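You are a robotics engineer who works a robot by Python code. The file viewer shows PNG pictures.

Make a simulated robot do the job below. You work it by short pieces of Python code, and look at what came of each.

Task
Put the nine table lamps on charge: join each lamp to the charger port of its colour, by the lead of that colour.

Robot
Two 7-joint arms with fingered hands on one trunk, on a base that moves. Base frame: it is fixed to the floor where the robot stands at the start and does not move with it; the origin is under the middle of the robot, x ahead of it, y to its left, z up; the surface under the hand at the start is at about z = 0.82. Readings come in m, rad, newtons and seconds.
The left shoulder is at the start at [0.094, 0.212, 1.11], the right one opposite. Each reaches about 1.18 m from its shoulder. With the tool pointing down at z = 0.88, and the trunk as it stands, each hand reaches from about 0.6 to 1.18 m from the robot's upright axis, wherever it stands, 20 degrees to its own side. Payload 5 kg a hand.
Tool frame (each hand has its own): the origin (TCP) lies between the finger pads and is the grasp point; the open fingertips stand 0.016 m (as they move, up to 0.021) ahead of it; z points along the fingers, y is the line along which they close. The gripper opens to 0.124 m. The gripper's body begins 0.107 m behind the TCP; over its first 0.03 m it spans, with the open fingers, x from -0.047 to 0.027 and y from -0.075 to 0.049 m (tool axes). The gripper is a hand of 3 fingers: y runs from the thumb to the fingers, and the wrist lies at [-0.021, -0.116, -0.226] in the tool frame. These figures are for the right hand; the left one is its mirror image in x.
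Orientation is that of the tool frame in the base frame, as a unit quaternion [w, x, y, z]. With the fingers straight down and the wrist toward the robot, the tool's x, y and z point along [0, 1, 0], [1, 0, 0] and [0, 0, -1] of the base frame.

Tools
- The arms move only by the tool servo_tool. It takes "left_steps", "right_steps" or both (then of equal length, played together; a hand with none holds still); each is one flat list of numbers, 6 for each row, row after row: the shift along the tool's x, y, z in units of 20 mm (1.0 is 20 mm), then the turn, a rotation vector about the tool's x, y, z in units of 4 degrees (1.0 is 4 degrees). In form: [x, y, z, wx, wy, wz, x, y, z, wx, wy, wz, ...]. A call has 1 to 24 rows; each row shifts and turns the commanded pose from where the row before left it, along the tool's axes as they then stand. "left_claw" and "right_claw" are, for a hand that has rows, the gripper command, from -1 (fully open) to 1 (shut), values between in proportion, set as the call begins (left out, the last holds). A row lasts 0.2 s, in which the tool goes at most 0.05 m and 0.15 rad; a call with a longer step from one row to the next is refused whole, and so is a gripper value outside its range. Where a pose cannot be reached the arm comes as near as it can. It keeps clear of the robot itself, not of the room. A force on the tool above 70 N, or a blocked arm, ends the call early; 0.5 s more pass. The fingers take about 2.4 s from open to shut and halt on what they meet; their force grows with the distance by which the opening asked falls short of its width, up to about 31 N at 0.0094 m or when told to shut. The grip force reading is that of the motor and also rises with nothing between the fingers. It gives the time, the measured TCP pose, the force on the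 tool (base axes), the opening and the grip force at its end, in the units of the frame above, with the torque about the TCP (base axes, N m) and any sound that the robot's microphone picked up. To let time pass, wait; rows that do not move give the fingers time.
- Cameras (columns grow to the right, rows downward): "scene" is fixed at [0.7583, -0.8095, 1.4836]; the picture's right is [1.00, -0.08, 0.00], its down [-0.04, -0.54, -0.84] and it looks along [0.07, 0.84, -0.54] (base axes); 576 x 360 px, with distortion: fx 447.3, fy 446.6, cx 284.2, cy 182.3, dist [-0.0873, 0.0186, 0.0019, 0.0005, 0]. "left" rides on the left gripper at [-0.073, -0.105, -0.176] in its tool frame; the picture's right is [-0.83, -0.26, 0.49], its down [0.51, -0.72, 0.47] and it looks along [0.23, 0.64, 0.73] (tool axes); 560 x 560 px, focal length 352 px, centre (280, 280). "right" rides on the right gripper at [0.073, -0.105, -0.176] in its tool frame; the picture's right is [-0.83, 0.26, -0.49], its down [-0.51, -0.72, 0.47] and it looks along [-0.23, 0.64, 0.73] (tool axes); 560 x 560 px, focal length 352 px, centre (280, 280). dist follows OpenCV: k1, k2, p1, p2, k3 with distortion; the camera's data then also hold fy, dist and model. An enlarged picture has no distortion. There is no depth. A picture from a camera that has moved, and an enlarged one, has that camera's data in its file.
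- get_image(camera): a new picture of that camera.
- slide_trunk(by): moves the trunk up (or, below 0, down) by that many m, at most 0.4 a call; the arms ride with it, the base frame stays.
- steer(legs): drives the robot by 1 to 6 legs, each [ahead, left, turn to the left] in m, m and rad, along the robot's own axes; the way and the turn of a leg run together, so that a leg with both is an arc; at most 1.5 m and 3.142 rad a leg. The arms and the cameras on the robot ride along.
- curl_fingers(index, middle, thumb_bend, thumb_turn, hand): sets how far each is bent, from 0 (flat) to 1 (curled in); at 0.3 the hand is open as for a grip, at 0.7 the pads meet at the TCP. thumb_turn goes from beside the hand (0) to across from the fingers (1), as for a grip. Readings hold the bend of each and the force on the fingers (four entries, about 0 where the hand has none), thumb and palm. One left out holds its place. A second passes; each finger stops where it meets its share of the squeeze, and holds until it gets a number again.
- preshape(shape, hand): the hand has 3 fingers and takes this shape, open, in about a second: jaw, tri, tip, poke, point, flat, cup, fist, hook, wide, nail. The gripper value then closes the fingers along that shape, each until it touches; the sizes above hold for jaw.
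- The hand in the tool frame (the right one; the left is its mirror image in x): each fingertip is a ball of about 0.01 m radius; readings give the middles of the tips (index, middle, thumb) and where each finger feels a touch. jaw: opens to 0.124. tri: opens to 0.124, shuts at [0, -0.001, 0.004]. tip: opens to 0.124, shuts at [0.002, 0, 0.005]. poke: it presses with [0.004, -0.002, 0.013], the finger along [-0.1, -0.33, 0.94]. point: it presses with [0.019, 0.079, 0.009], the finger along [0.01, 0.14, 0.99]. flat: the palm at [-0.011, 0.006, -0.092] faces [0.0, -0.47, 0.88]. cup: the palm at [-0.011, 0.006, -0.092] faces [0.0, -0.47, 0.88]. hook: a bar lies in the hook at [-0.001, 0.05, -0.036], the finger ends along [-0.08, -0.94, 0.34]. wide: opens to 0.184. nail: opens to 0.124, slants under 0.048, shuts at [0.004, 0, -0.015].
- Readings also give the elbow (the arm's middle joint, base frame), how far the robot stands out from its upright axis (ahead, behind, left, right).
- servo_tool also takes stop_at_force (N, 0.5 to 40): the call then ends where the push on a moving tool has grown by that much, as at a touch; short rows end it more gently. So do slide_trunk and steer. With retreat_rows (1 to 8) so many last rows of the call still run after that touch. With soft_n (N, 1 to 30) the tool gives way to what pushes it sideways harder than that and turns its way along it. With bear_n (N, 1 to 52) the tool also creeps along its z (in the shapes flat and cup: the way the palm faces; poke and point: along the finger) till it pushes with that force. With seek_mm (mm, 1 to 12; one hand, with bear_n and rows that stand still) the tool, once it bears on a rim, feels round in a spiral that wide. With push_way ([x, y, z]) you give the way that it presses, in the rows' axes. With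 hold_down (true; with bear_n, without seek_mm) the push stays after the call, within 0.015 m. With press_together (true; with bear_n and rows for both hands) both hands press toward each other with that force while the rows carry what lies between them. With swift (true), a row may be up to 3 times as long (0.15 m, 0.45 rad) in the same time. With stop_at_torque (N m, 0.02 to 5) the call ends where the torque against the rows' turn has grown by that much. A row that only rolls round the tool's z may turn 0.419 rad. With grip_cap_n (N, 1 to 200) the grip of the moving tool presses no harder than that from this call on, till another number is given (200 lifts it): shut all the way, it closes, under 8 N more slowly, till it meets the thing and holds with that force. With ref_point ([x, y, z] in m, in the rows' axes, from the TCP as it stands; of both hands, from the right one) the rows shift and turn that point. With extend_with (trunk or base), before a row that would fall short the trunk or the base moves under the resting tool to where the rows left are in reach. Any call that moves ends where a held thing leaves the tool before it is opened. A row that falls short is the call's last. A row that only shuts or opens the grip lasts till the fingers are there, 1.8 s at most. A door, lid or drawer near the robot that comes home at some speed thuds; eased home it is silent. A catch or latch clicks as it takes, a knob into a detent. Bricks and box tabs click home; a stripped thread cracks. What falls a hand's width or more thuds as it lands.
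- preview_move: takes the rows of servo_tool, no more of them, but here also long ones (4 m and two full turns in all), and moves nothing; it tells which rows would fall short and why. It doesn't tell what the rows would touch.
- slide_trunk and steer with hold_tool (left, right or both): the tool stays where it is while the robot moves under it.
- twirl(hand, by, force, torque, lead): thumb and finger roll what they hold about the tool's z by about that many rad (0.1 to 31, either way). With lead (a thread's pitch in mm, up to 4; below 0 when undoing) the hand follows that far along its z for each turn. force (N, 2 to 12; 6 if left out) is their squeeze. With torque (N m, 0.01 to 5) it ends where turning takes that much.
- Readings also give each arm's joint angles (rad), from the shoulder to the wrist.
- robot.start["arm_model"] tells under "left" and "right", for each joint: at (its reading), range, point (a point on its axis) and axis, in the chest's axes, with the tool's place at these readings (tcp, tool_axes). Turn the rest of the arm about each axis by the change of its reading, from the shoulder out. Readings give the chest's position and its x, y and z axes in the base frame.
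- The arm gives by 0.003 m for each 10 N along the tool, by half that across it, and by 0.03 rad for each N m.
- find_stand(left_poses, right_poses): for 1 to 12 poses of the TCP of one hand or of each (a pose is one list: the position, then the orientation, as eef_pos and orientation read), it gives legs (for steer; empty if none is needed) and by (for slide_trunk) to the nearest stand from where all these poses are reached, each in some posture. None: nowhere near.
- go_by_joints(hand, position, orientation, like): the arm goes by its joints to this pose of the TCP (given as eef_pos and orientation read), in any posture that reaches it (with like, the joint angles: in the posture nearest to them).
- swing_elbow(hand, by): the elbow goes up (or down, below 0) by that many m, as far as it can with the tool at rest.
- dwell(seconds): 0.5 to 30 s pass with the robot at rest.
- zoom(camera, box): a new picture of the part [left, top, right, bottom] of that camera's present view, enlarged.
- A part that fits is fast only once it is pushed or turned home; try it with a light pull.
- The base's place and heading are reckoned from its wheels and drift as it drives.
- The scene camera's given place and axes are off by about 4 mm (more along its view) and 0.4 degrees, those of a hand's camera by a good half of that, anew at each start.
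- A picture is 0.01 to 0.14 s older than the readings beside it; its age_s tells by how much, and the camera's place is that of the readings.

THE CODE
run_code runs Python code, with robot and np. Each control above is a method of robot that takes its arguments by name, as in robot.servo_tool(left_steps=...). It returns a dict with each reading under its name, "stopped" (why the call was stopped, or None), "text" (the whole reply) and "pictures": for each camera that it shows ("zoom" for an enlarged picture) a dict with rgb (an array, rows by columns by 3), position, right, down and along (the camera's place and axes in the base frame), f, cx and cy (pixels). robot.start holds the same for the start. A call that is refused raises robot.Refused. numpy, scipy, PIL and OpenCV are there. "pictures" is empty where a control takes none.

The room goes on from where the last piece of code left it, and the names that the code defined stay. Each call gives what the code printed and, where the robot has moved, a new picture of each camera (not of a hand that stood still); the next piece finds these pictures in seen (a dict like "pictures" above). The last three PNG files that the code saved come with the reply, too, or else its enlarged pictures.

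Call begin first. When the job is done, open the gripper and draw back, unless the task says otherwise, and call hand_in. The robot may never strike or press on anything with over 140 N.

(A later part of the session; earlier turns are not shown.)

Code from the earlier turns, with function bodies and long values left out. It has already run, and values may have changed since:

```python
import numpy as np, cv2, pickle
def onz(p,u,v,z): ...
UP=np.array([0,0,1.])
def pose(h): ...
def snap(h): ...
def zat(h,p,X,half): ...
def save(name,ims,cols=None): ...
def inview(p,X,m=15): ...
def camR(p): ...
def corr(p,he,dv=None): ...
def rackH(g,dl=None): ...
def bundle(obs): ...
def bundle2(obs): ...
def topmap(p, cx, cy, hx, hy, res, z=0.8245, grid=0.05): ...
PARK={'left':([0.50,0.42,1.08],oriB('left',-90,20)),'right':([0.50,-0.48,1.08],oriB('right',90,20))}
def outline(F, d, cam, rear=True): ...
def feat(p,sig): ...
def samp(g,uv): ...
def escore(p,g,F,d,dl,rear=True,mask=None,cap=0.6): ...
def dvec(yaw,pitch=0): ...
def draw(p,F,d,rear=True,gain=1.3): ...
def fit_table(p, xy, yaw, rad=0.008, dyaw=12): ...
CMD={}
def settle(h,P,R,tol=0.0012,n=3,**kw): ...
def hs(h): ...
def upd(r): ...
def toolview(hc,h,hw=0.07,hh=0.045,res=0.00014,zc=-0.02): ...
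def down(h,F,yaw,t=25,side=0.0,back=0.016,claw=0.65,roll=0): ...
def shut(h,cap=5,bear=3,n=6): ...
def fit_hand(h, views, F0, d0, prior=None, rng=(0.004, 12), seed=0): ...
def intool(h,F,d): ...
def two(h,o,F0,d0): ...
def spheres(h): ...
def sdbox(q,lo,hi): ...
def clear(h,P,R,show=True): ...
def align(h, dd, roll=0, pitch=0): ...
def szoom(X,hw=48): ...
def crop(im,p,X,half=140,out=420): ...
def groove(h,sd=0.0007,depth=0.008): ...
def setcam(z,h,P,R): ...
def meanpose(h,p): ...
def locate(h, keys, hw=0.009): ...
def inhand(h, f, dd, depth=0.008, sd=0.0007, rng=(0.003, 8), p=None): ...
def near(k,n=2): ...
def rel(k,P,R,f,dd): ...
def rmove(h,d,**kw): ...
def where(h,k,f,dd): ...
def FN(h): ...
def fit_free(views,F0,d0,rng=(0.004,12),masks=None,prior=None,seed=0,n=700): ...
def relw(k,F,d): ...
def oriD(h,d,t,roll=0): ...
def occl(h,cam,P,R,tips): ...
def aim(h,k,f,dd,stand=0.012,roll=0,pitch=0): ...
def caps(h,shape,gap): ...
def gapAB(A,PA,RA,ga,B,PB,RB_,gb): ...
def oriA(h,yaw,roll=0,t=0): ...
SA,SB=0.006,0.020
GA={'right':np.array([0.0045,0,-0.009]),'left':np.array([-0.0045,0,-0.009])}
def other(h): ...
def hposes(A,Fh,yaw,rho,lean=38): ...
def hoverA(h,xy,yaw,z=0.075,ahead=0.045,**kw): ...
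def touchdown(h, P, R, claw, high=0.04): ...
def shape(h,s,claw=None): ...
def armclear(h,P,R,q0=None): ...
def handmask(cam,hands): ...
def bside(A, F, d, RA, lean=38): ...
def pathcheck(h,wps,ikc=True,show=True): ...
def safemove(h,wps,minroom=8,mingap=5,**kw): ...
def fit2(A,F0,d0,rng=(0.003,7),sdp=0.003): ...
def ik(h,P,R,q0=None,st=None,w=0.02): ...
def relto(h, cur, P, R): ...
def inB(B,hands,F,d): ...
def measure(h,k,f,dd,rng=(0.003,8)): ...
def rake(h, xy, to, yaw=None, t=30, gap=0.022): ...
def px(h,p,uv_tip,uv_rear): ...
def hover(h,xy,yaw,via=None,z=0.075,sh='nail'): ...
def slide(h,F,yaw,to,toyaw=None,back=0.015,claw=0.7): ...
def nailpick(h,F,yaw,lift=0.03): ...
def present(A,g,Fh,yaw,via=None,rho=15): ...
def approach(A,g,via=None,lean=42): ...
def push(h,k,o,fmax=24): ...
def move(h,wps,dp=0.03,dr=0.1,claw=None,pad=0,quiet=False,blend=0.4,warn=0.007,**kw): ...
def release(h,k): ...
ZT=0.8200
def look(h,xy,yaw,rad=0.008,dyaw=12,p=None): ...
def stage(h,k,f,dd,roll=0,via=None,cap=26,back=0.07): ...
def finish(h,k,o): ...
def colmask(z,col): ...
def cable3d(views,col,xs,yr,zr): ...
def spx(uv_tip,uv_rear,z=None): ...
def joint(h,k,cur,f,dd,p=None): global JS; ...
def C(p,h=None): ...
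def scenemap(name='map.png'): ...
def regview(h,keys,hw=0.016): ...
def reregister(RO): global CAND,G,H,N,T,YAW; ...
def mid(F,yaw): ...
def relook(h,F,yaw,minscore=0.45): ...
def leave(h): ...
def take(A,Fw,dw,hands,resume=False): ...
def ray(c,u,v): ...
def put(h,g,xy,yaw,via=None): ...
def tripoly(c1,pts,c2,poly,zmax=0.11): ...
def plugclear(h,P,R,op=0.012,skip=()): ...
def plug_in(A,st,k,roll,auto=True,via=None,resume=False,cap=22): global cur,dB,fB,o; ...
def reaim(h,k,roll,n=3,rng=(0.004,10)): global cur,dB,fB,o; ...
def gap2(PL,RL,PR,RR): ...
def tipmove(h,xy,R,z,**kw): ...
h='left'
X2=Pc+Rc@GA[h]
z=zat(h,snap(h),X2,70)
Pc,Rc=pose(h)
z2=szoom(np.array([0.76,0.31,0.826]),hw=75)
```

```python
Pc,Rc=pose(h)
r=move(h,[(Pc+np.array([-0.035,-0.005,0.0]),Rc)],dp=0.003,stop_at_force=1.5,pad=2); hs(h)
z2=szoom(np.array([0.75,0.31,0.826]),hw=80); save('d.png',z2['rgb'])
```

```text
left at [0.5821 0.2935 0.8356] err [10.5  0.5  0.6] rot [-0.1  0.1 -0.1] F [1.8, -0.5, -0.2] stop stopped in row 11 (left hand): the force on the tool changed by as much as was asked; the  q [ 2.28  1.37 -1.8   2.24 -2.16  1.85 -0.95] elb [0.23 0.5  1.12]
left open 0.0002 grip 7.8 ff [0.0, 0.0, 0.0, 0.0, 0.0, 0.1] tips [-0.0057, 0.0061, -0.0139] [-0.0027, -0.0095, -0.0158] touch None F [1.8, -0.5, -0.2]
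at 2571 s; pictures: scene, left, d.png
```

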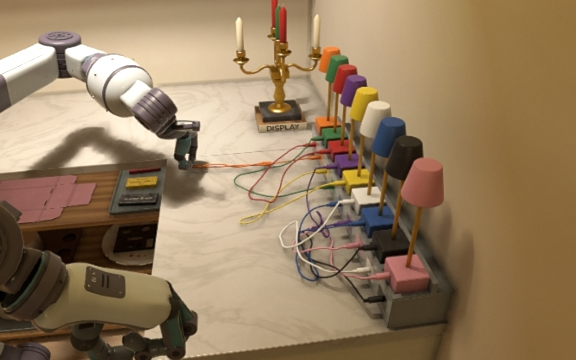

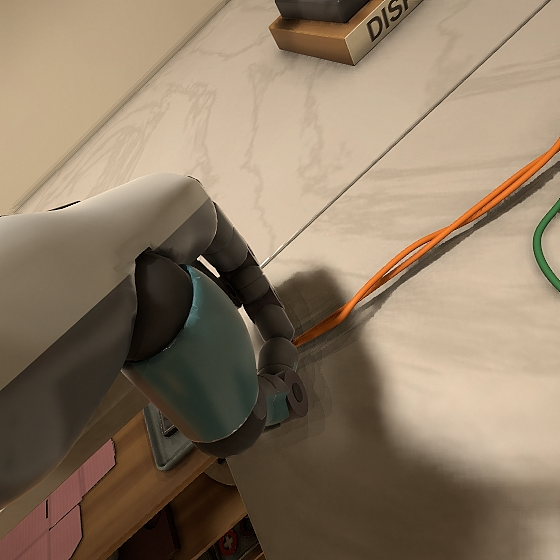

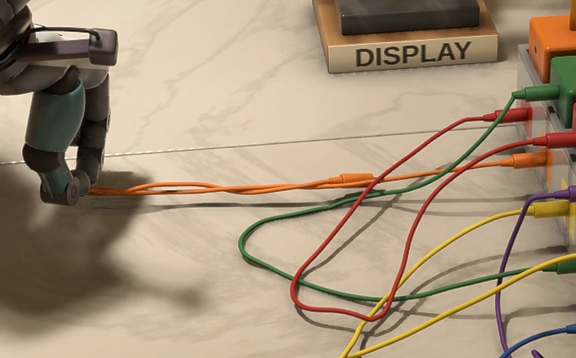

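```python
Pc,Rc=pose(h)
r=move(h,[(np.array([0.60,0.30,0.833]),Rc),(np.array([0.605,0.335,0.83]),Rc),(np.array([0.605,0.335,0.8185]),Rc)],dp=0.005,stop_at_force=2.5,pad=1); hs(h)
upd(robot.servo_tool(**{h+'_steps':[0]*6*3,h+'_claw':0.72})); CMD[h]=pose(h)
rmove(h,UP*0.05,dp=0.01,quiet=True)
hover('left',(0.66,0.40),140,z=0.10)
p=snap('left')
ims=[zat('left',p,np.array([x,0.325,0.824]),80)['rgb'] for x in (0.79,0.71,0.63)]
save('c.png',ims)
z2=szoom(np.array([0.75,0.31,0.826]),hw=80); save('d.png',z2['rgb'])
```

```text
left at [0.6032 0.3355 0.8173] err [-1.8  0.5 -1.2] rot [0. 0. 0.] F [-0.2, 0.1, 1.6] stop stopped in row 16 (left hand): the force on the tool changed by as much as was asked; the  q [ 2.24  1.39 -1.79  2.14 -2.21  1.77 -1.03] elb [0.22 0.5  1.11]
left open 0.0002 grip 8.4 ff [0.0, 0.1, 0.0, 0.0, 0.0, 0.0] tips [-0.0057, 0.0061, -0.0139] [-0.0033, -0.0112, -0.0154] touch None F [-0.2, 0.1, 1.6]
q [2.321, 1.574, -1.628, 2.035, -2.164, 1.494, -1.799]
at 2579 s; pictures: scene, left, c.png, d.png
```

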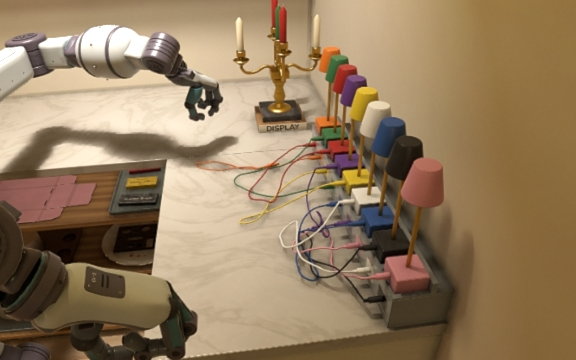

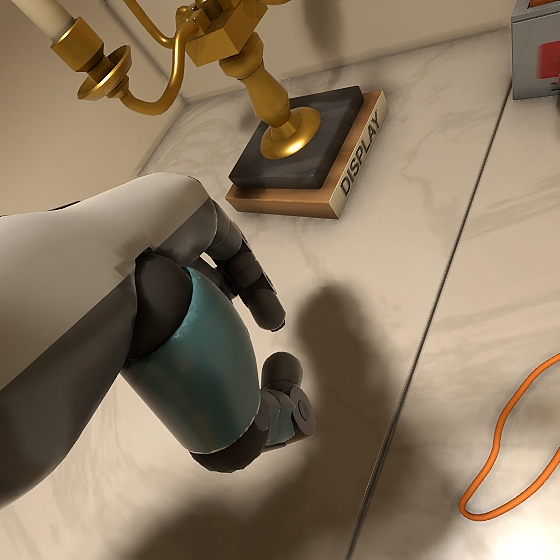

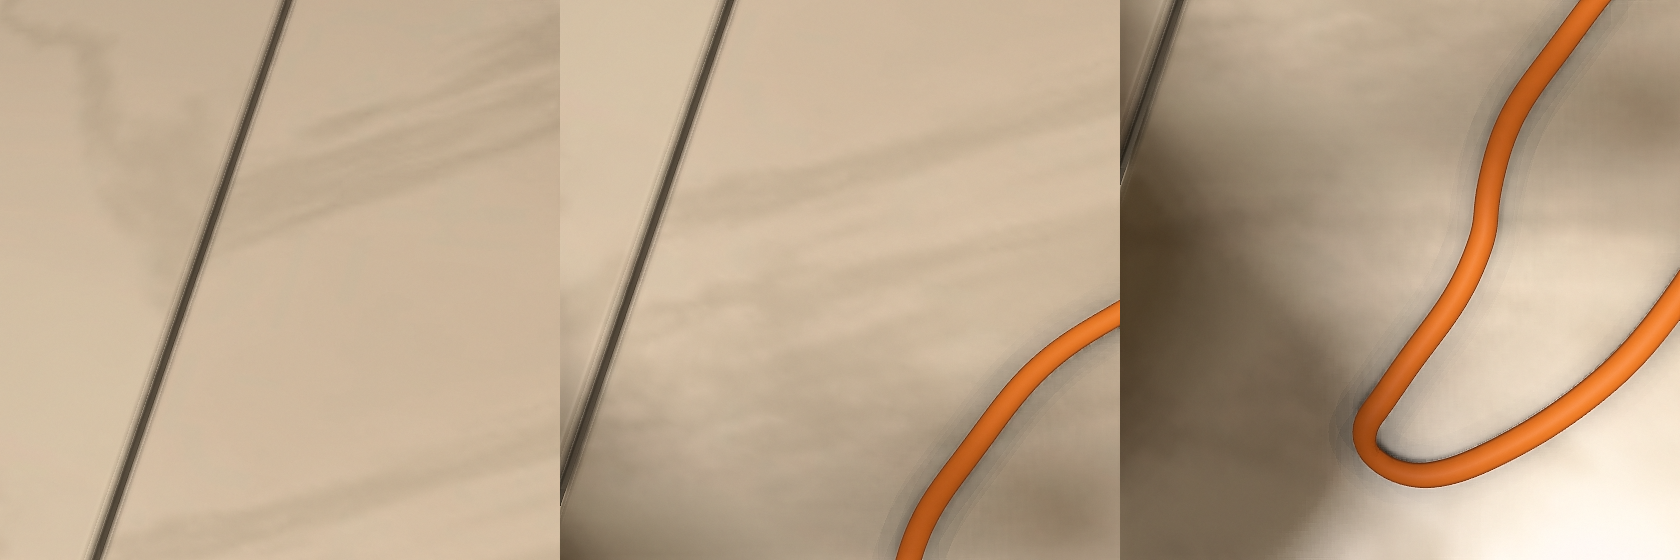

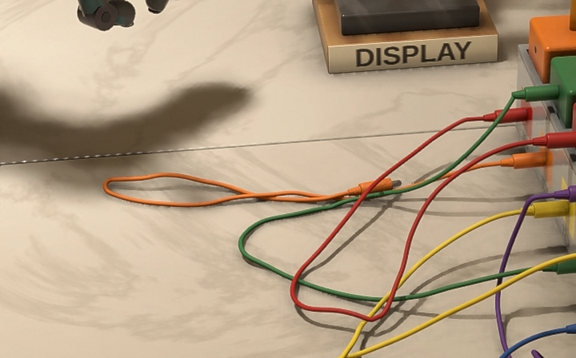

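```python
hover('left',(0.69,0.31),160,z=0.09)
p=snap('left')
ims=[zat('left',p,np.array([x,0.31,0.824]),70)['rgb'] for x in (0.80,0.72)]
save('c.png',ims)
```

```text
q [2.314, 1.333, -1.677, 2.068, -2.143, 1.806, -1.258]
at 2581 s; pictures: scene, left, c.png
```

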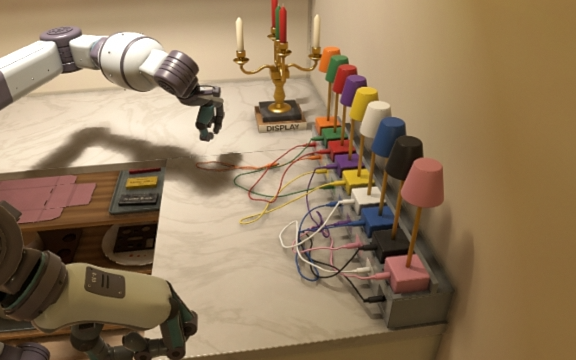

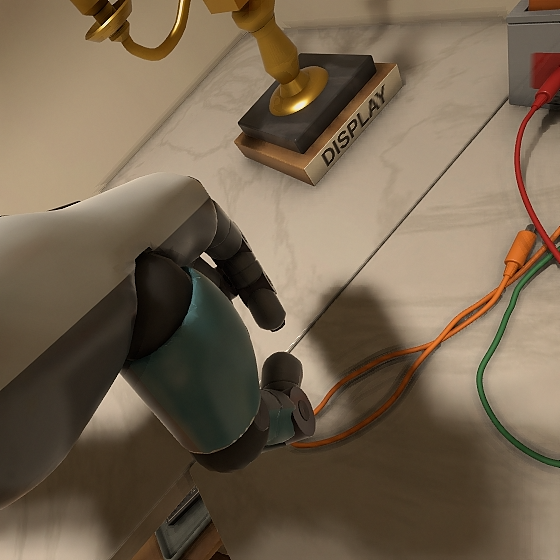

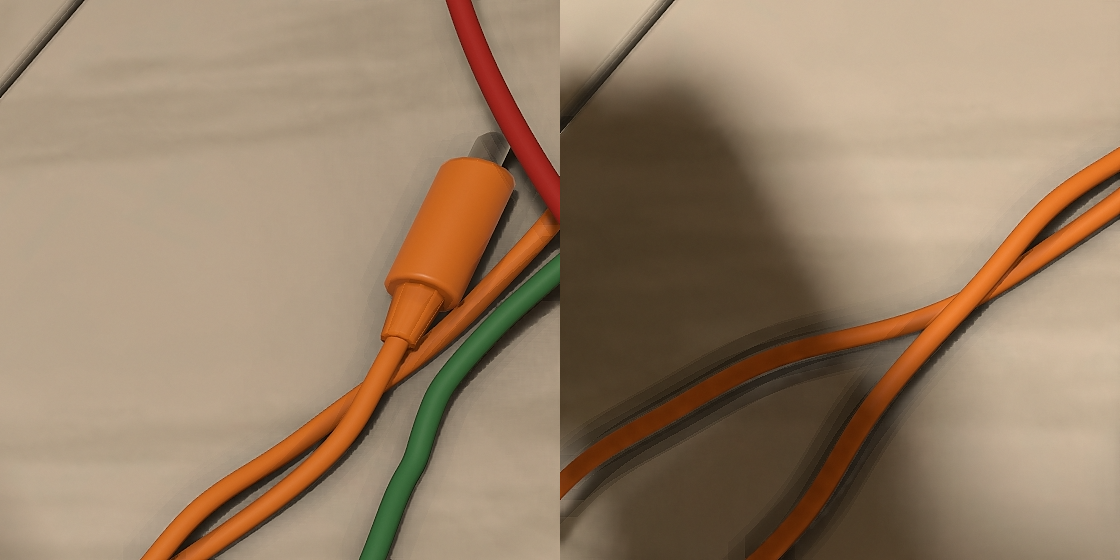

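```python
pts=[onz(p,u,v,ZT+0.002) for u,v in [(385,358),(362,370),(340,385),(405,385),(390,405),(365,425)]]
print(np.round(pts,3))
X=pts[1]; d=pts[2]-pts[0]; yw=np.degrees(np.arctan2(d[1],d[0]))%360; print(yw)
R=oriA(h,yw); P=X-R[:,0]*GA[h][0]+R[:,1]*0.002; P[2]=ZT-0.0045
r=touchdown(h,P,R,0.72)
z=zat(h,snap(h),X,70); save('c.png',z['rgb'])
if pose(h)[0][2]-P[2]<0.0028:
    r=shut(h,cap=5,bear=3,n=4)
    r=rmove(h,UP*0.006,dp=0.003,quiet=True,claw=1.0,grip_cap_n=8)
    r=rmove(h,UP*0.010,dp=0.005,quiet=True,pad=1); hs(h)
    Pc,Rc=pose(h)
    r=move(h,[(Pc+np.array([-0.07,-0.02,0.006]),Rc)],dp=0.005,stop_at_force=2,pad=1); hs(h)
z2=szoom(np.array([0.73,0.31,0.826]),hw=80); save('d.png',z2['rgb'])
```

```text
[[0.698 0.311 0.822]
 [0.68  0.317 0.822]
 [0.659 0.322 0.822]
 [0.694 0.286 0.822]
 [0.676 0.284 0.822]
 [0.653 0.287 0.822]]
164.28944733463877
down: off plan [-0.4 -0.3  0.8] touch [[-0.0105, 0.0118, -0.0038], None, None]
None [0.6755 0.3203 0.8161]
left open 0.0002 grip 5.3 ff [2.0, 0.0, 0.1, 0.0, 0.1, 0.0] tips [-0.008, 0.0072, -0.014] [-0.0034, -0.0099, -0.0155] touch [[-0.0114, 0.0021, -0.005], None, None] F [0.38, 1.2, 2.84]
left open 0.0002 grip 8.1 ff [0.0, 0.0, 0.0, 0.0, 0.0, 0.0] tips [-0.007, 0.0057, -0.0142] [-0.0034, -0.0099, -0.0155] touch None F [-0.4, 0.3, -0.8]
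left at [0.6042 0.303  0.8371] err [-0.9  1.2  0.5] rot [0.1 0.5 0.1] F [0.0, -0.7, 0.1] stop  q [ 2.24  1.36 -1.74  2.18 -2.18  1.81 -1.06] elb [0.23 0.5  1.11]
left open 0.0002 grip 8.0 ff [0.0, 0.0, 0.0, 0.0, 0.1, 0.0] tips [-0.007, 0.0057, -0.0142] [-0.0034, -0.0099, -0.0155] touch None F [0.0, -0.7, 0.1]
at 2595 s; pictures: scene, left, c.png, d.png
```

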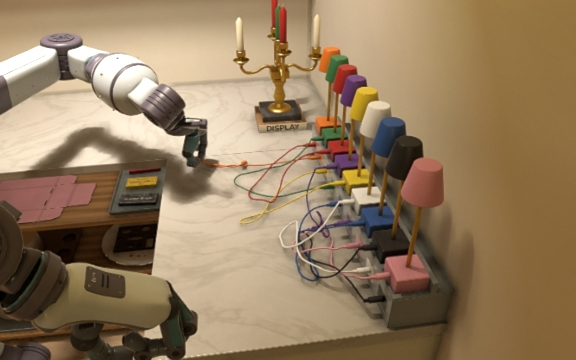

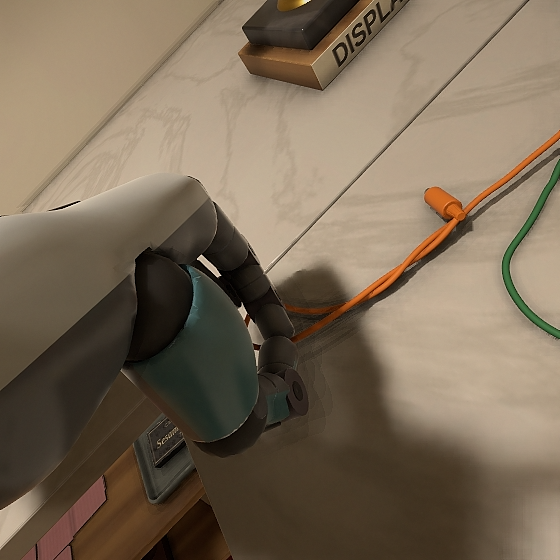

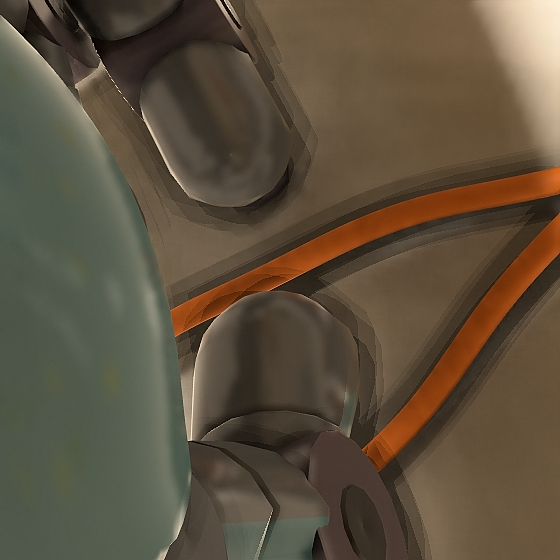

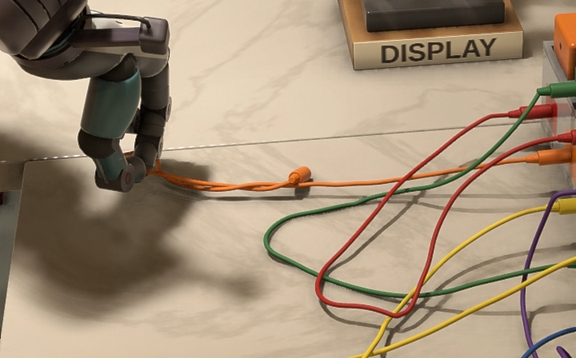

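```python
Pc,Rc=pose(h)
r=move(h,[(np.array([0.60,0.28,0.89]),Rc),(np.array([0.585,0.22,0.91]),Rc)],dp=0.005,stop_at_force=1.5,pad=2); hs(h)
z2=szoom(np.array([0.70,0.28,0.86]),hw=80); save('d.png',z2['rgb'])
```

```text
left at [0.5852 0.2174 0.9097] err [ 0.2 -2.6 -0.3] rot [ 0.1 -0.  -0.1] F [-0.05, 0.34, -0.01] stop  q [ 2.32  1.24 -1.66  2.29 -2.    2.01 -0.92] elb [0.28 0.48 1.13]
left open 0.0002 grip 7.4 ff [0.0, 0.1, 0.0, 0.0, 0.1, 0.0] tips [-0.007, 0.0057, -0.0142] [-0.0034, -0.0099, -0.0155] touch None F [-0.05, 0.34, -0.01]
at 2602 s; pictures: scene, left, d.png
```

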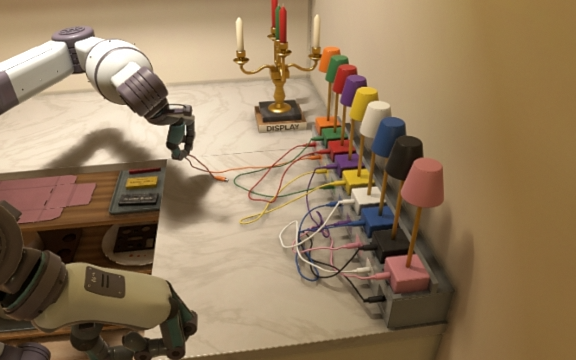

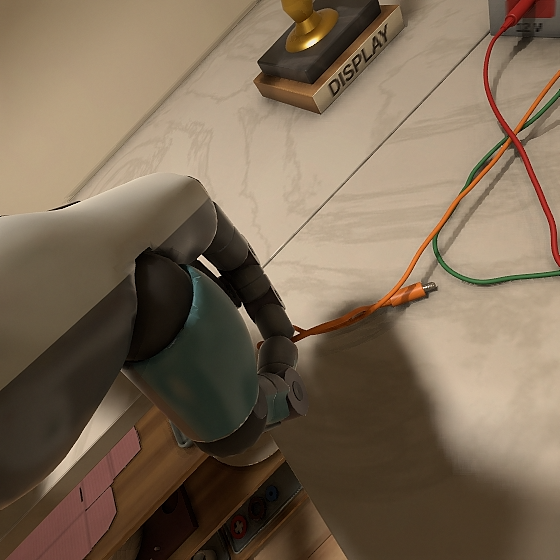

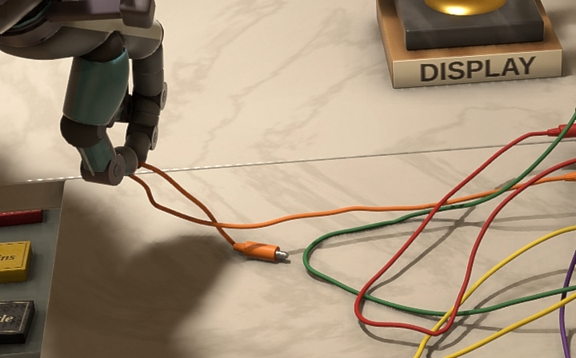

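```python
R2=oriA(h,150)
r=move(h,[(np.array([0.60,0.18,0.945]),Rc),(np.array([0.62,0.07,0.955]),R2)],dp=0.006,stop_at_force=1.5,pad=4); hs(h)
z2=szoom(np.array([0.66,0.12,0.88]),hw=85); save('d.png',z2['rgb'])
```

```text
left at [0.6202 0.0702 0.952 ] err [ 0.2  0.2 -3. ] rot [0.4 0.  0.1] F [0.11, 0.05, -0.17] stop  q [ 2.57  0.92 -1.83  2.26 -1.83  1.92 -0.85] elb [0.39 0.4  1.22]
left open 0.0002 grip 8.4 ff [0.0, 0.1, 0.0, 0.0, 0.0, 0.0] tips [-0.007, 0.0057, -0.0142] [-0.0034, -0.0099, -0.0155] touch None F [0.11, 0.05, -0.17]
at 2610 s; pictures: scene, left, d.png
```

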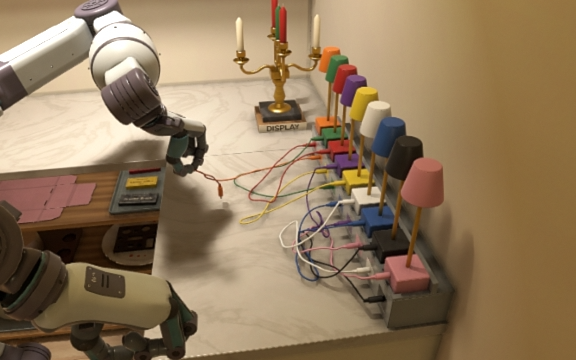

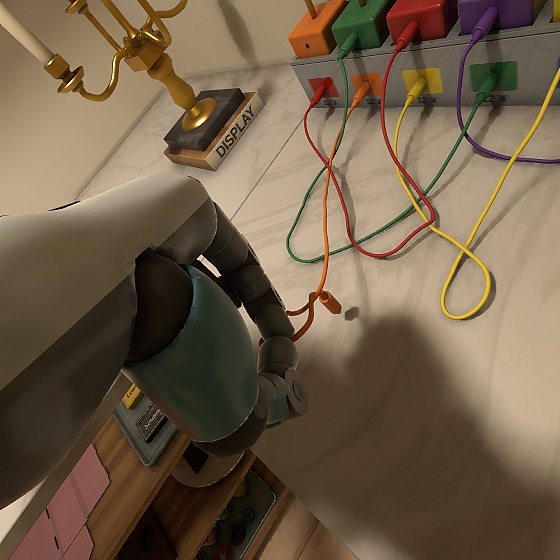

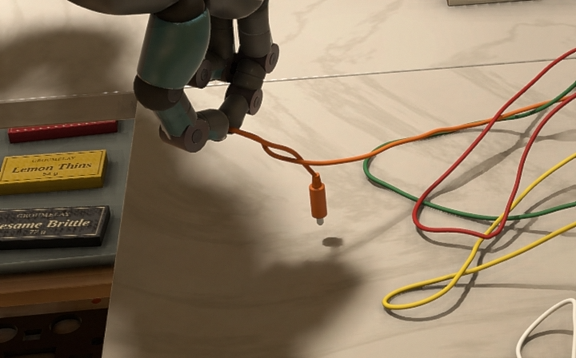

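```python
r=move(h,[(np.array([0.62,0.07,0.932]),oriA(h,140)),(np.array([0.62,0.125,0.88]),oriA(h,125)),(np.array([0.615,0.17,0.845]),oriA(h,120))],dp=0.005,stop_at_force=2,pad=3); hs(h)
z2=szoom(np.array([0.66,0.14,0.84]),hw=75); save('d.png',z2['rgb'])
```

```text
left at [0.616  0.1686 0.8449] err [ 1.  -1.4 -0.1] rot [0.2 0.  0.1] F [-0.19, 0.26, 0.08] stop  q [ 2.49  1.3  -2.    2.35 -2.26  1.45 -1.49] elb [0.26 0.49 1.14]
left open 0.0002 grip 8.2 ff [0.0, 0.0, 0.0, 0.0, 0.0, 0.0] tips [-0.007, 0.0057, -0.0142] [-0.0034, -0.0099, -0.0155] touch None F [-0.19, 0.26, 0.08]
at 2618 s; pictures: scene, left, d.png
```

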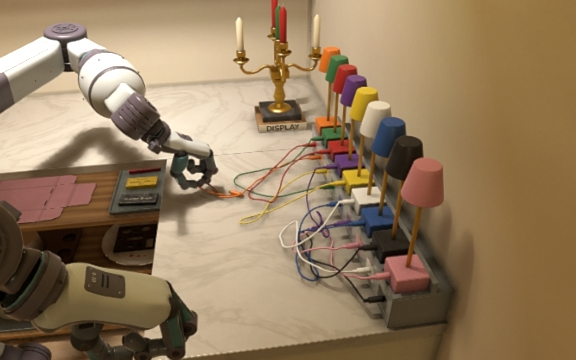

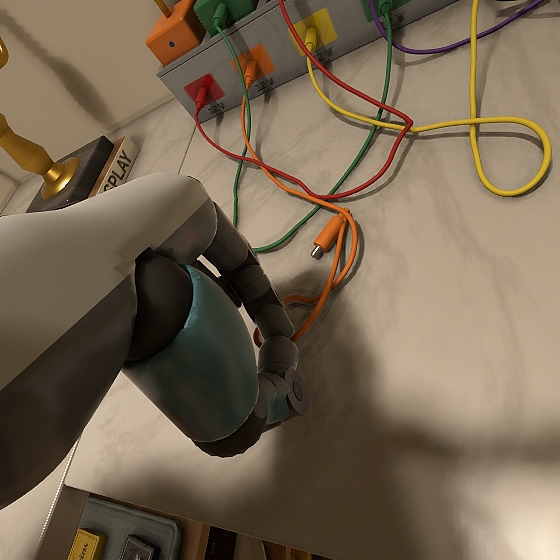

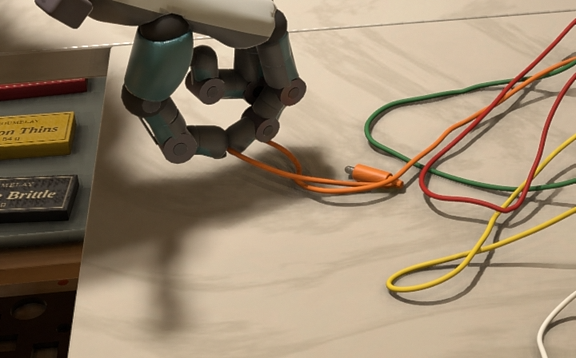

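```python
r=move(h,[(np.array([0.585,0.235,0.845]),oriA(h,130)),(np.array([0.58,0.30,0.842]),oriA(h,130))],dp=0.006,stop_at_force=2,pad=3); hs(h)
z2=szoom(np.array([0.67,0.22,0.83]),hw=75); save('d.png',z2['rgb'])
```

```text
left at [0.5806 0.3017 0.8419] err [ 0.6  1.7 -0.1] rot [ 0.4 -0.  -0.3] F [0.14, 0.16, -0.06] stop  q [ 2.46  1.57 -1.95  2.31 -2.29  1.43 -1.63] elb [0.13 0.51 1.1 ]
left open 0.0002 grip 8.5 ff [0.0, 0.0, 0.1, 0.1, 0.0, 0.0] tips [-0.007, 0.0057, -0.0142] [-0.0034, -0.0099, -0.0155] touch None F [0.14, 0.16, -0.06]
at 2625 s; pictures: scene, left, d.png
```

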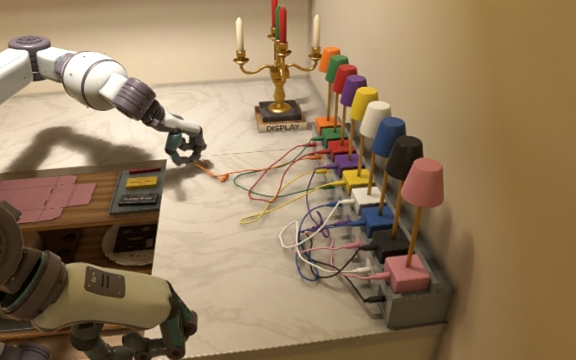

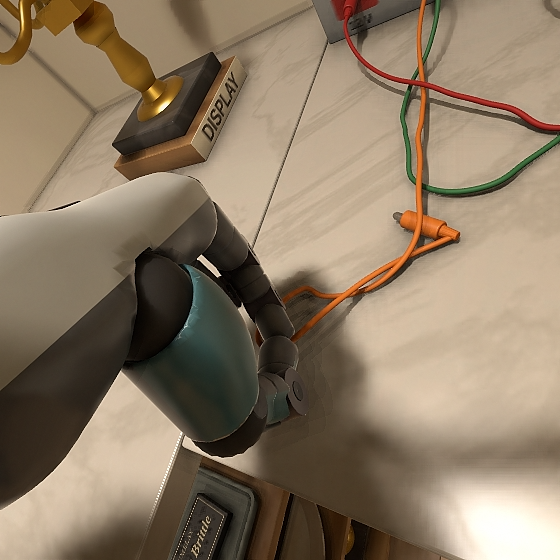

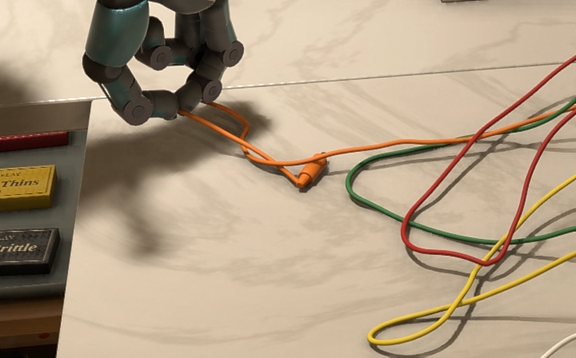

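```python
r=move(h,[(np.array([0.56,0.35,0.842]),oriA(h,125)),(np.array([0.565,0.42,0.842]),oriA(h,115))],dp=0.006,stop_at_force=2,pad=3); hs(h)
z2=szoom(np.array([0.66,0.33,0.83]),hw=70); save('d.png',z2['rgb'])
```

```text
left at [0.5659 0.4201 0.8411] err [ 0.9  0.1 -0.9] rot [-0.   0.2  0.3] F [0.39, -0.05, -0.37] stop  q [ 2.48  1.8  -1.9   2.14 -2.14  1.13 -2.24] elb [0.03 0.51 1.07]
left open 0.0002 grip 7.9 ff [0.0, 0.1, 0.0, 0.0, 0.0, 0.0] tips [-0.007, 0.0057, -0.0142] [-0.0034, -0.0099, -0.0155] touch None F [0.39, -0.05, -0.37]
at 2630 s; pictures: scene, left, d.png
```

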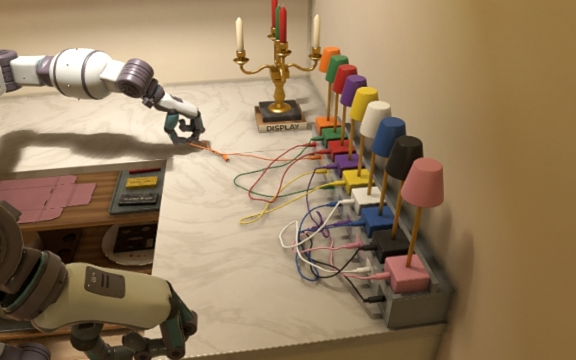

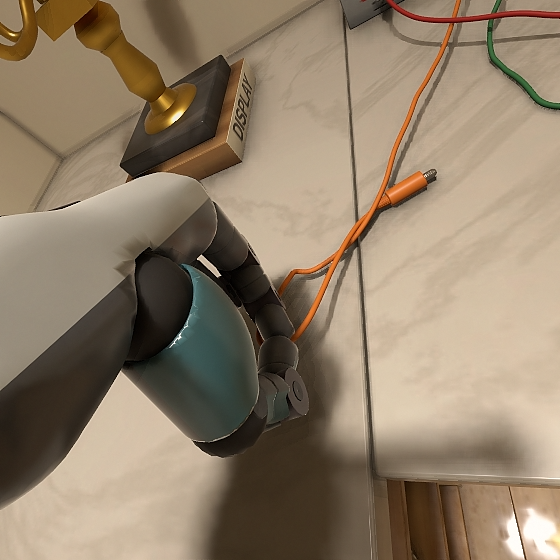

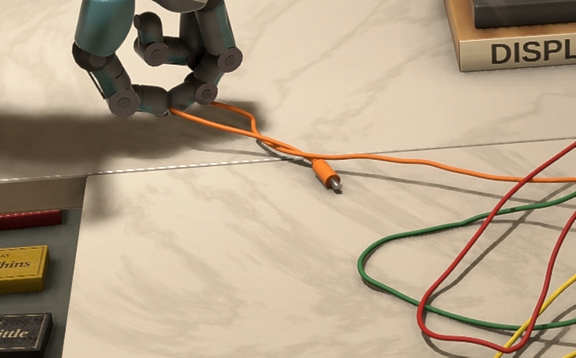

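```python
Pc,Rc=pose(h)
r=move(h,[(np.array([0.57,0.43,0.82]),Rc)],dp=0.004,stop_at_force=2.5,pad=1); hs(h)
upd(robot.servo_tool(**{h+'_steps':[0]*6*3,h+'_claw':0.70})); CMD[h]=pose(h)
rmove(h,UP*0.06,dp=0.008,quiet=True,pad=2)
hover('left',(0.665,0.335),115,z=0.09)
z2=szoom(np.array([0.66,0.33,0.83]),hw=70); save('d.png',z2['rgb'])
p=snap(h); save('c.png',zat(h,p,np.array([0.66,0.35,0.825]),100)['rgb'])
```

```text
left at [0.5687 0.4299 0.8197] err [-1.3 -0.1 -0.3] rot [0.  0.  0.2] F [-0.2, 0.6, 0.3] stop  q [ 2.46  1.8  -1.93  2.11 -2.16  1.09 -2.24] elb [0.03 0.51 1.07]
left open 0.0002 grip 7.8 ff [0.0, 0.1, 0.0, 0.0, 0.0, 0.1] tips [-0.007, 0.0057, -0.0142] [-0.0034, -0.0099, -0.0155] touch None F [-0.2, 0.6, 0.3]
q [2.435, 1.581, -1.747, 2.061, -2.061, 1.251, -2.157]
at 2637 s; pictures: scene, left, d.png, c.png
```

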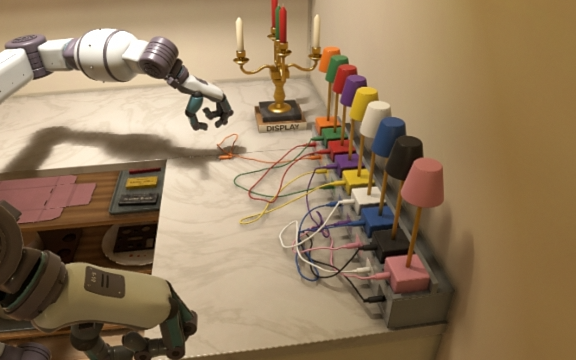

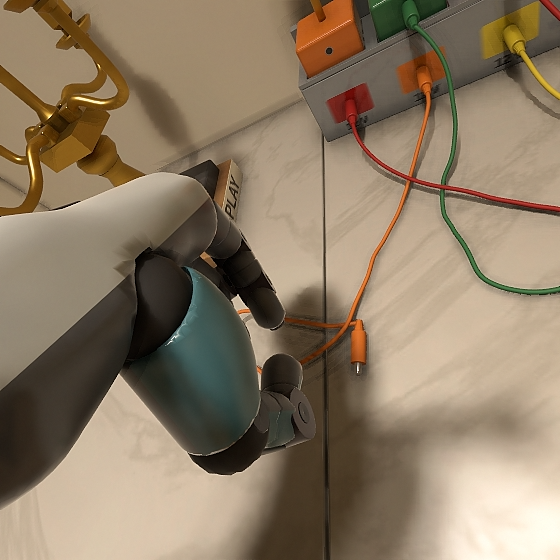

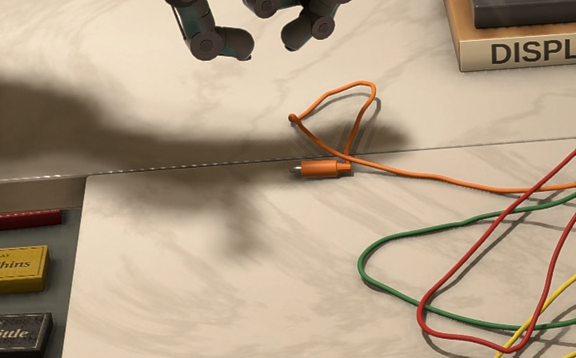

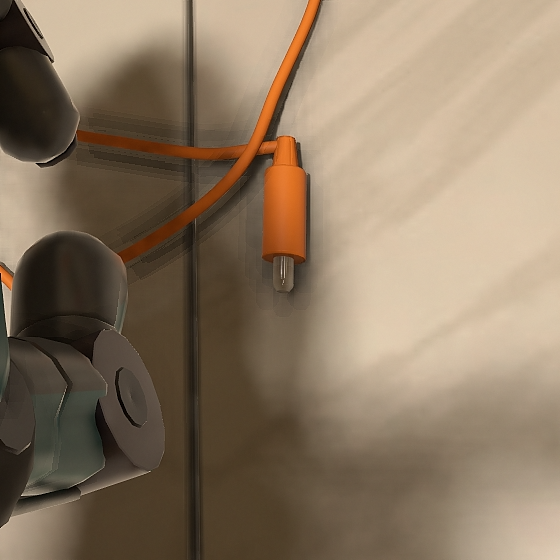

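```python
r=px(h,p,(358.5,374),(359,330)); print(r)
```

```text
(array([0.6743, 0.3524]), np.float64(179.40720101134067))
at 2637 s; pictures: none, as the robot has not moved
```

```python
F,yaw,s,im=look(h,(0.677,0.3524),180,rad=0.008,dyaw=10,p=p); save('c.png',im)
assert s>0.6
ok=slide('left',F,yaw%360,(0.645,0.06),215,back=0.009,claw=0.72)
safemove('left',[([0.62,0.12,0.97],oriA(h,180)),PARK['left']],quiet=True); scenemap()
```

```text
plug front [0.6639 0.3522 0.8259] yaw 179.0 score 0.86
down: off plan [-0.4  0.6 -0.3] touch None
None [0.6712 0.3527 0.8375]
left open 0.0015 grip 3.9 ff [5.6, 0.1, 0.0, 0.0, 4.7, 0.0] tips [-0.0025, 0.0128, 0.006] [-0.0003, -0.0122, 0.0042] touch [[-0.0036, 0.0067, 0.0106], None, [-0.0006, -0.0056, 0.0094]] F [0.92, 0.23, 2.89]
left at [0.6604 0.2333 0.8426] err [ 19.9 176.5   3.1] rot [  0.3  -0.2 -21.6] F [-0.4, -1.0, 1.8] stop stopped in row 15 (left hand): the held thing left the tool; the commanded pose is now the q [ 2.41  1.03 -1.94  1.95 -1.82  1.96 -0.47] elb [0.37 0.43 1.15]
left open 0.0014 grip 4.2 ff [0.9, 0.0, 0.0, 0.0, 2.8, 0.0] tips [-0.0044, 0.0081, 0.0041] [-0.0004, -0.0064, 0.0032] touch [[-0.0022, 0.0008, 0.0072], None, [-0.0007, -0.0029, 0.0101]] F [-0.4, -1.0, 1.8]
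at 2659 s; pictures: scene, left, c.png, map.png
```

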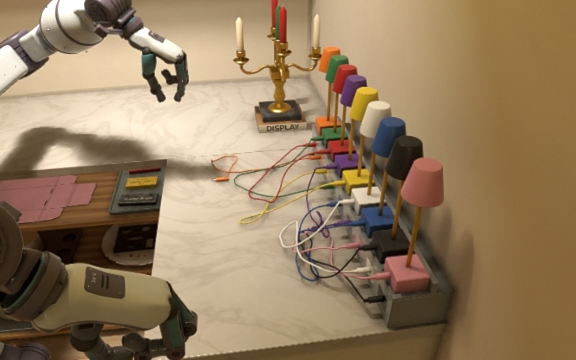

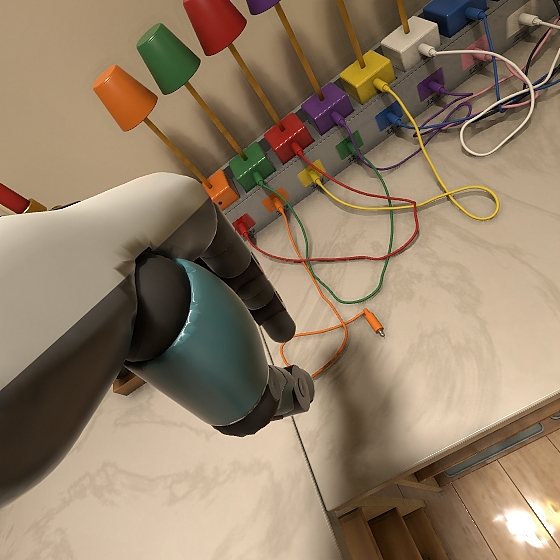

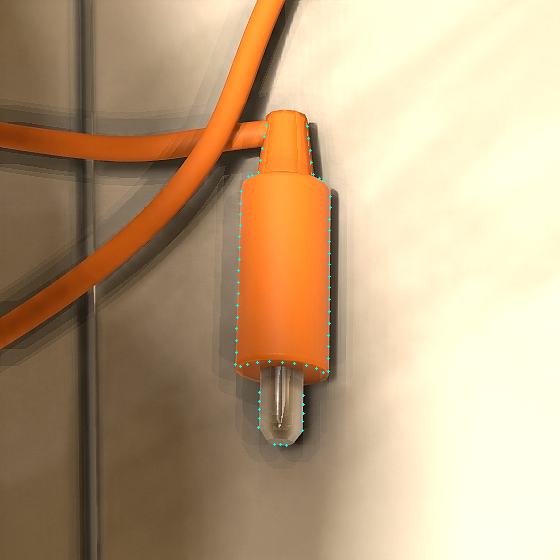

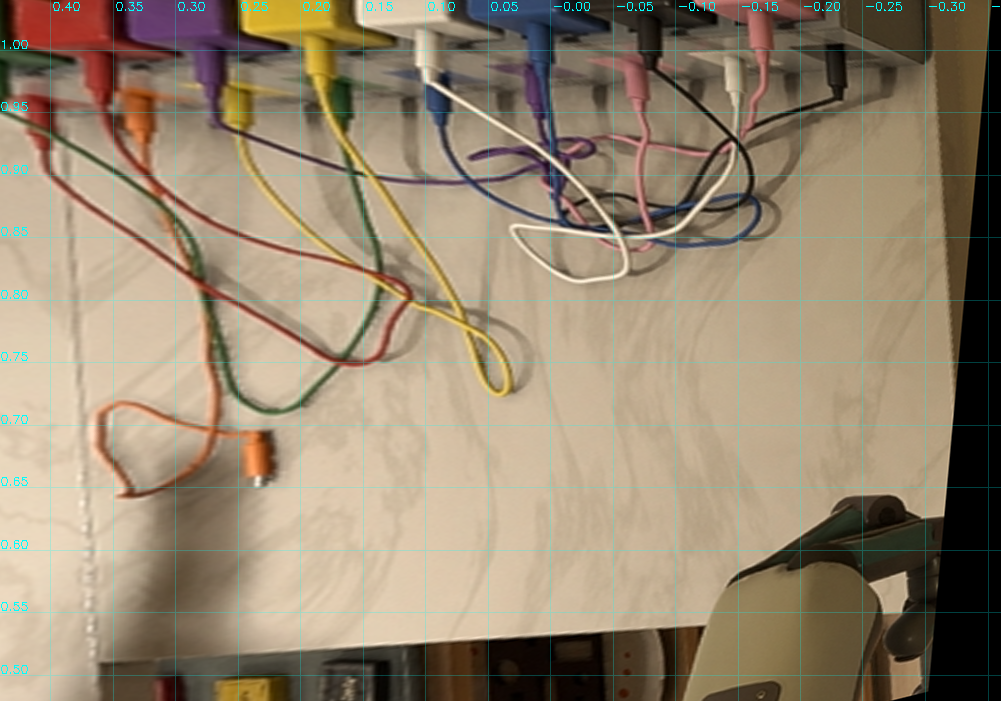

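```python
hover(h,(0.672,0.233),185)
F,yaw,s,im=look(h,(0.672,0.233),185,rad=0.012,dyaw=15); save('c.png',im)
```

```text
q [2.377, 1.11, -1.822, 2.068, -1.876, 2.019, -0.604]
plug front [0.6588 0.2308 0.8259] yaw 185.7 score 0.93
at 2667 s; pictures: scene, left, c.png
```

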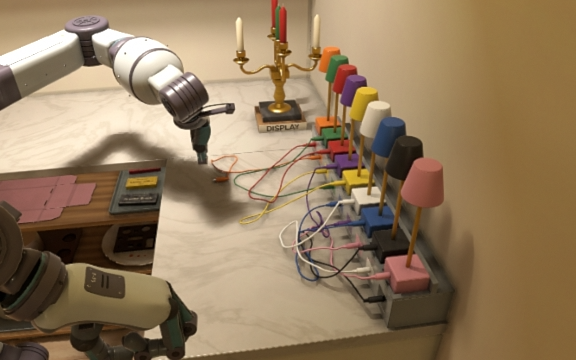

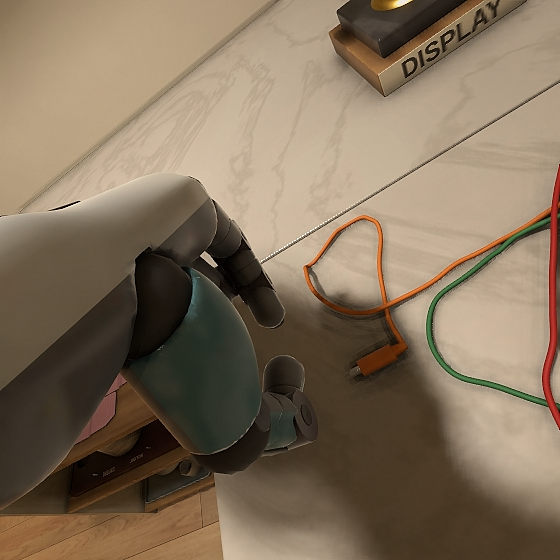

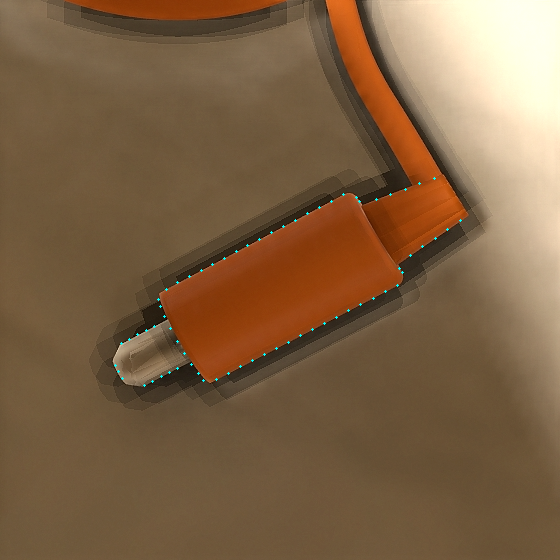

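```python
g=nailpick(h,F-dvec(yaw)*0.004,yaw); g=(g[0]+g[1]*0.004,g[1])
put(h,g,(0.65,0.05),222,via=[([0.655,0.13,0.85],oriA(h,205))])
safemove('left',[([0.62,0.12,0.97],oriA(h,185)),PARK['left']],quiet=True); scenemap()
```

```text
down: off plan [1.5 1.  0.3] touch [[-0.0099, 0.015, -0.0058], None, None]
None [0.6648 0.2323 0.8149]
left open 0.0059 grip 4.9 ff [6.0, 0.0, 0.1, 0.1, 4.6, 0.1] tips [-0.0053, 0.0116, -0.0151] [-0.0029, -0.0144, -0.0168] touch [[-0.0065, 0.0052, -0.0113], None, [-0.0036, -0.0076, -0.0141]] F [0.29, 0.65, 3.12]
left open 0.0045 grip 11.9 ff [10.1, 0.0, 0.0, 0.0, 9.6, 0.0] tips [-0.0062, 0.0112, -0.0137] [-0.0035, -0.0139, -0.0167] touch [[-0.0044, 0.0041, -0.012], None, [-0.0025, -0.0071, -0.0141]] F [0.4, -0.2, -0.8]
left open 0.0044 grip 12.1 ff [10.2, 0.1, 0.0, 0.0, 9.6, 0.1] tips [-0.0062, 0.0112, -0.0137] [-0.0035, -0.0139, -0.0167] touch [[-0.0048, 0.004, -0.0111], None, [-0.0034, -0.0067, -0.0145]] F [0.1, 0.4, 0.5]
at 2691 s; pictures: scene, left, map.png
```

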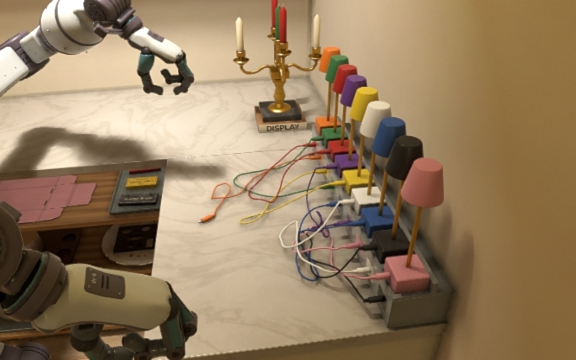

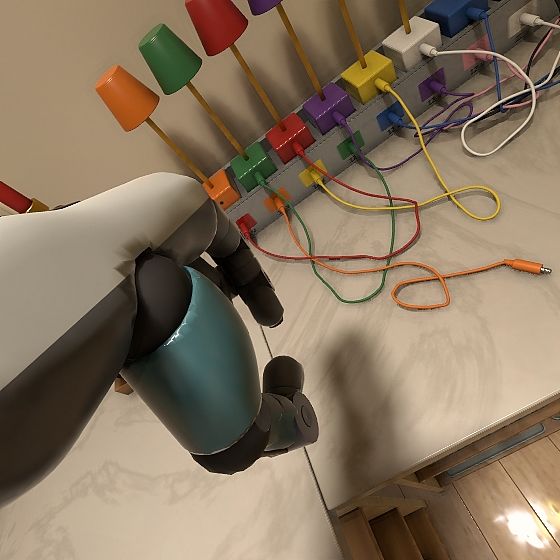

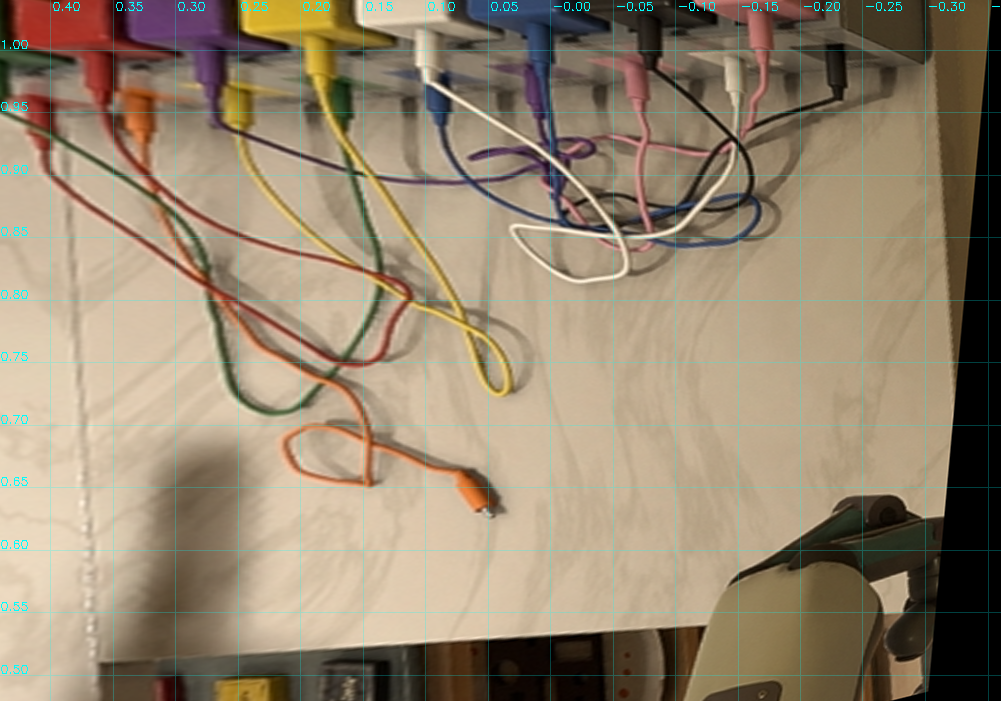

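```python
import dis
for fn in (stage,push):
    print(fn.__name__,' '.join(i.argrepr for i in dis.get_instructions(fn) if i.argrepr and i.opname not in ('PUSH_NULL','RESUME')))
print(SB)
A,B='right','left'
xy=(0.645,0.057); yaw=-137
hover(A,xy,yaw,via=[([0.64,-0.15,1.0],oriA(A,-100))]); F,yaw,s,im=look(A,xy,yaw,rad=0.01,dyaw=14); save('c.png',im); print(F,yaw,s)
```

```text
stage STEEP 0 steep aim + NULL h, k f, dd 0.014 roll P, R clear + NULL h H k R, f @ - R k 0 'P' bool(==) to L1 0.04 to L2 0.01 up P N back 0.05 + * - Pm max + NULL 0.95 Pm 2 Pm 2 via to L3 Pm, R P N back * - UP up * + R P N 0.015 * - R + wps steep to L5 0.98 Pm 2 via to L4 Pm, R P N 0.012 * - UP 0.06 * + R + wps safemove + NULL h, wps 0.022 0.08 True 5 ('dp', 'dr', 'quiet', 'minroom') steep to L6 safemove + NULL h, P N 0.003 * - UP 0.003 * + R 0.005 4 True 5 ('dp', 'stop_at_force', 'quiet', 'minroom') move + NULL h, P R 0.008 4 True 1.0 cap ('dp', 'pad', 'quiet', 'claw', 'grip_cap_n') r hs + NULL h measure + NULL h, k f, dd (0.004, 10) ('rng',) cur, f dd o im joint + NULL h, k cur, f dd f, dd o ims range + NULL 2 to L13 i cur 1 dd @ d np degrees + NULL|self np arccos + NULL|self d N @ 2.0 bool(<) to L8 np hypot + NULL|self o 1 o 2 0.002 bool(<) to L8 to L14 aim + NULL h, k f, dd 0.01 roll P, R clear + NULL h H k R, f @ - R False c to L11 c c 2 'table' bool(!=) to L10 to L9 c to L9 c 0 a a 0 4 bool(<) to L12 print + NULL a RuntimeError + NULL 'tight' move + NULL h relto + NULL h, cur P, R 0.005 0.04 2 True 0 ('dp', 'dr', 'pad', 'quiet', 'blend') r measure + NULL h, k f, dd cur, f dd o im joint + NULL h, k cur, f dd f, dd o ims to L7 save + NULL 'a.png' ims print + NULL 'q' ST h '_joint angles' + cur, f dd o c
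push h o P0 depth heard log pose + NULL h 0 P0 log heard P0 h o <code object depth at 0x7f1db2b40f10, file "<string>", line 3> closure depth ((0, 0),) depth h heard log <code object step at 0x55bd0a5dc910, file "<string>", line 4> closure defaults step rmove + NULL h N o 0 0.003 - * T o 1 * - UP o 2 * - 0.004 1 True 0 ('dp', 'pad', 'quiet', 'blend') 1.5 tot, step 4.5 F tot 26 bool(<) to L9 np clip + NULL|self F 1 None 4000 / -0.0006 0.0006 np abs + NULL|self F 1 None 0.6 > * depth 2 > * lat F 0 11 bool(<) to L2 2 to L3 1.2 mm step mm, lat F, tot mm += tot F 0 8 bool(>) to L4 depth 2.0 bool(<) to L4 print + NULL log print + NULL 'on the rim' False depth 15.5 bool(>) to L5 heard to L5 print + NULL 'no snap by 15 mm' to L9 depth 17 bool(>) to L6 to L9 F 0 fmax bool(>) to L7 heard to L8 F 0 11.5 bool(>) to L8 to L9 tot 26 bool(<) to L9 to L1 print + NULL log heard hs + NULL h any + NULL <code object <genexpr> at 0x7f1db2b5ae30, file "<string>", line 20> heard
0.02
q [2.414, -0.052, -1.752, 1.731, -1.724, 1.894, -0.6]
plug front [0.6335 0.0494 0.8259] yaw -143.5 score 0.92
[0.6335 0.0494 0.8259] -143.45446975274982 0.9154151241595928
at 2695 s; pictures: scene, right, c.png
```

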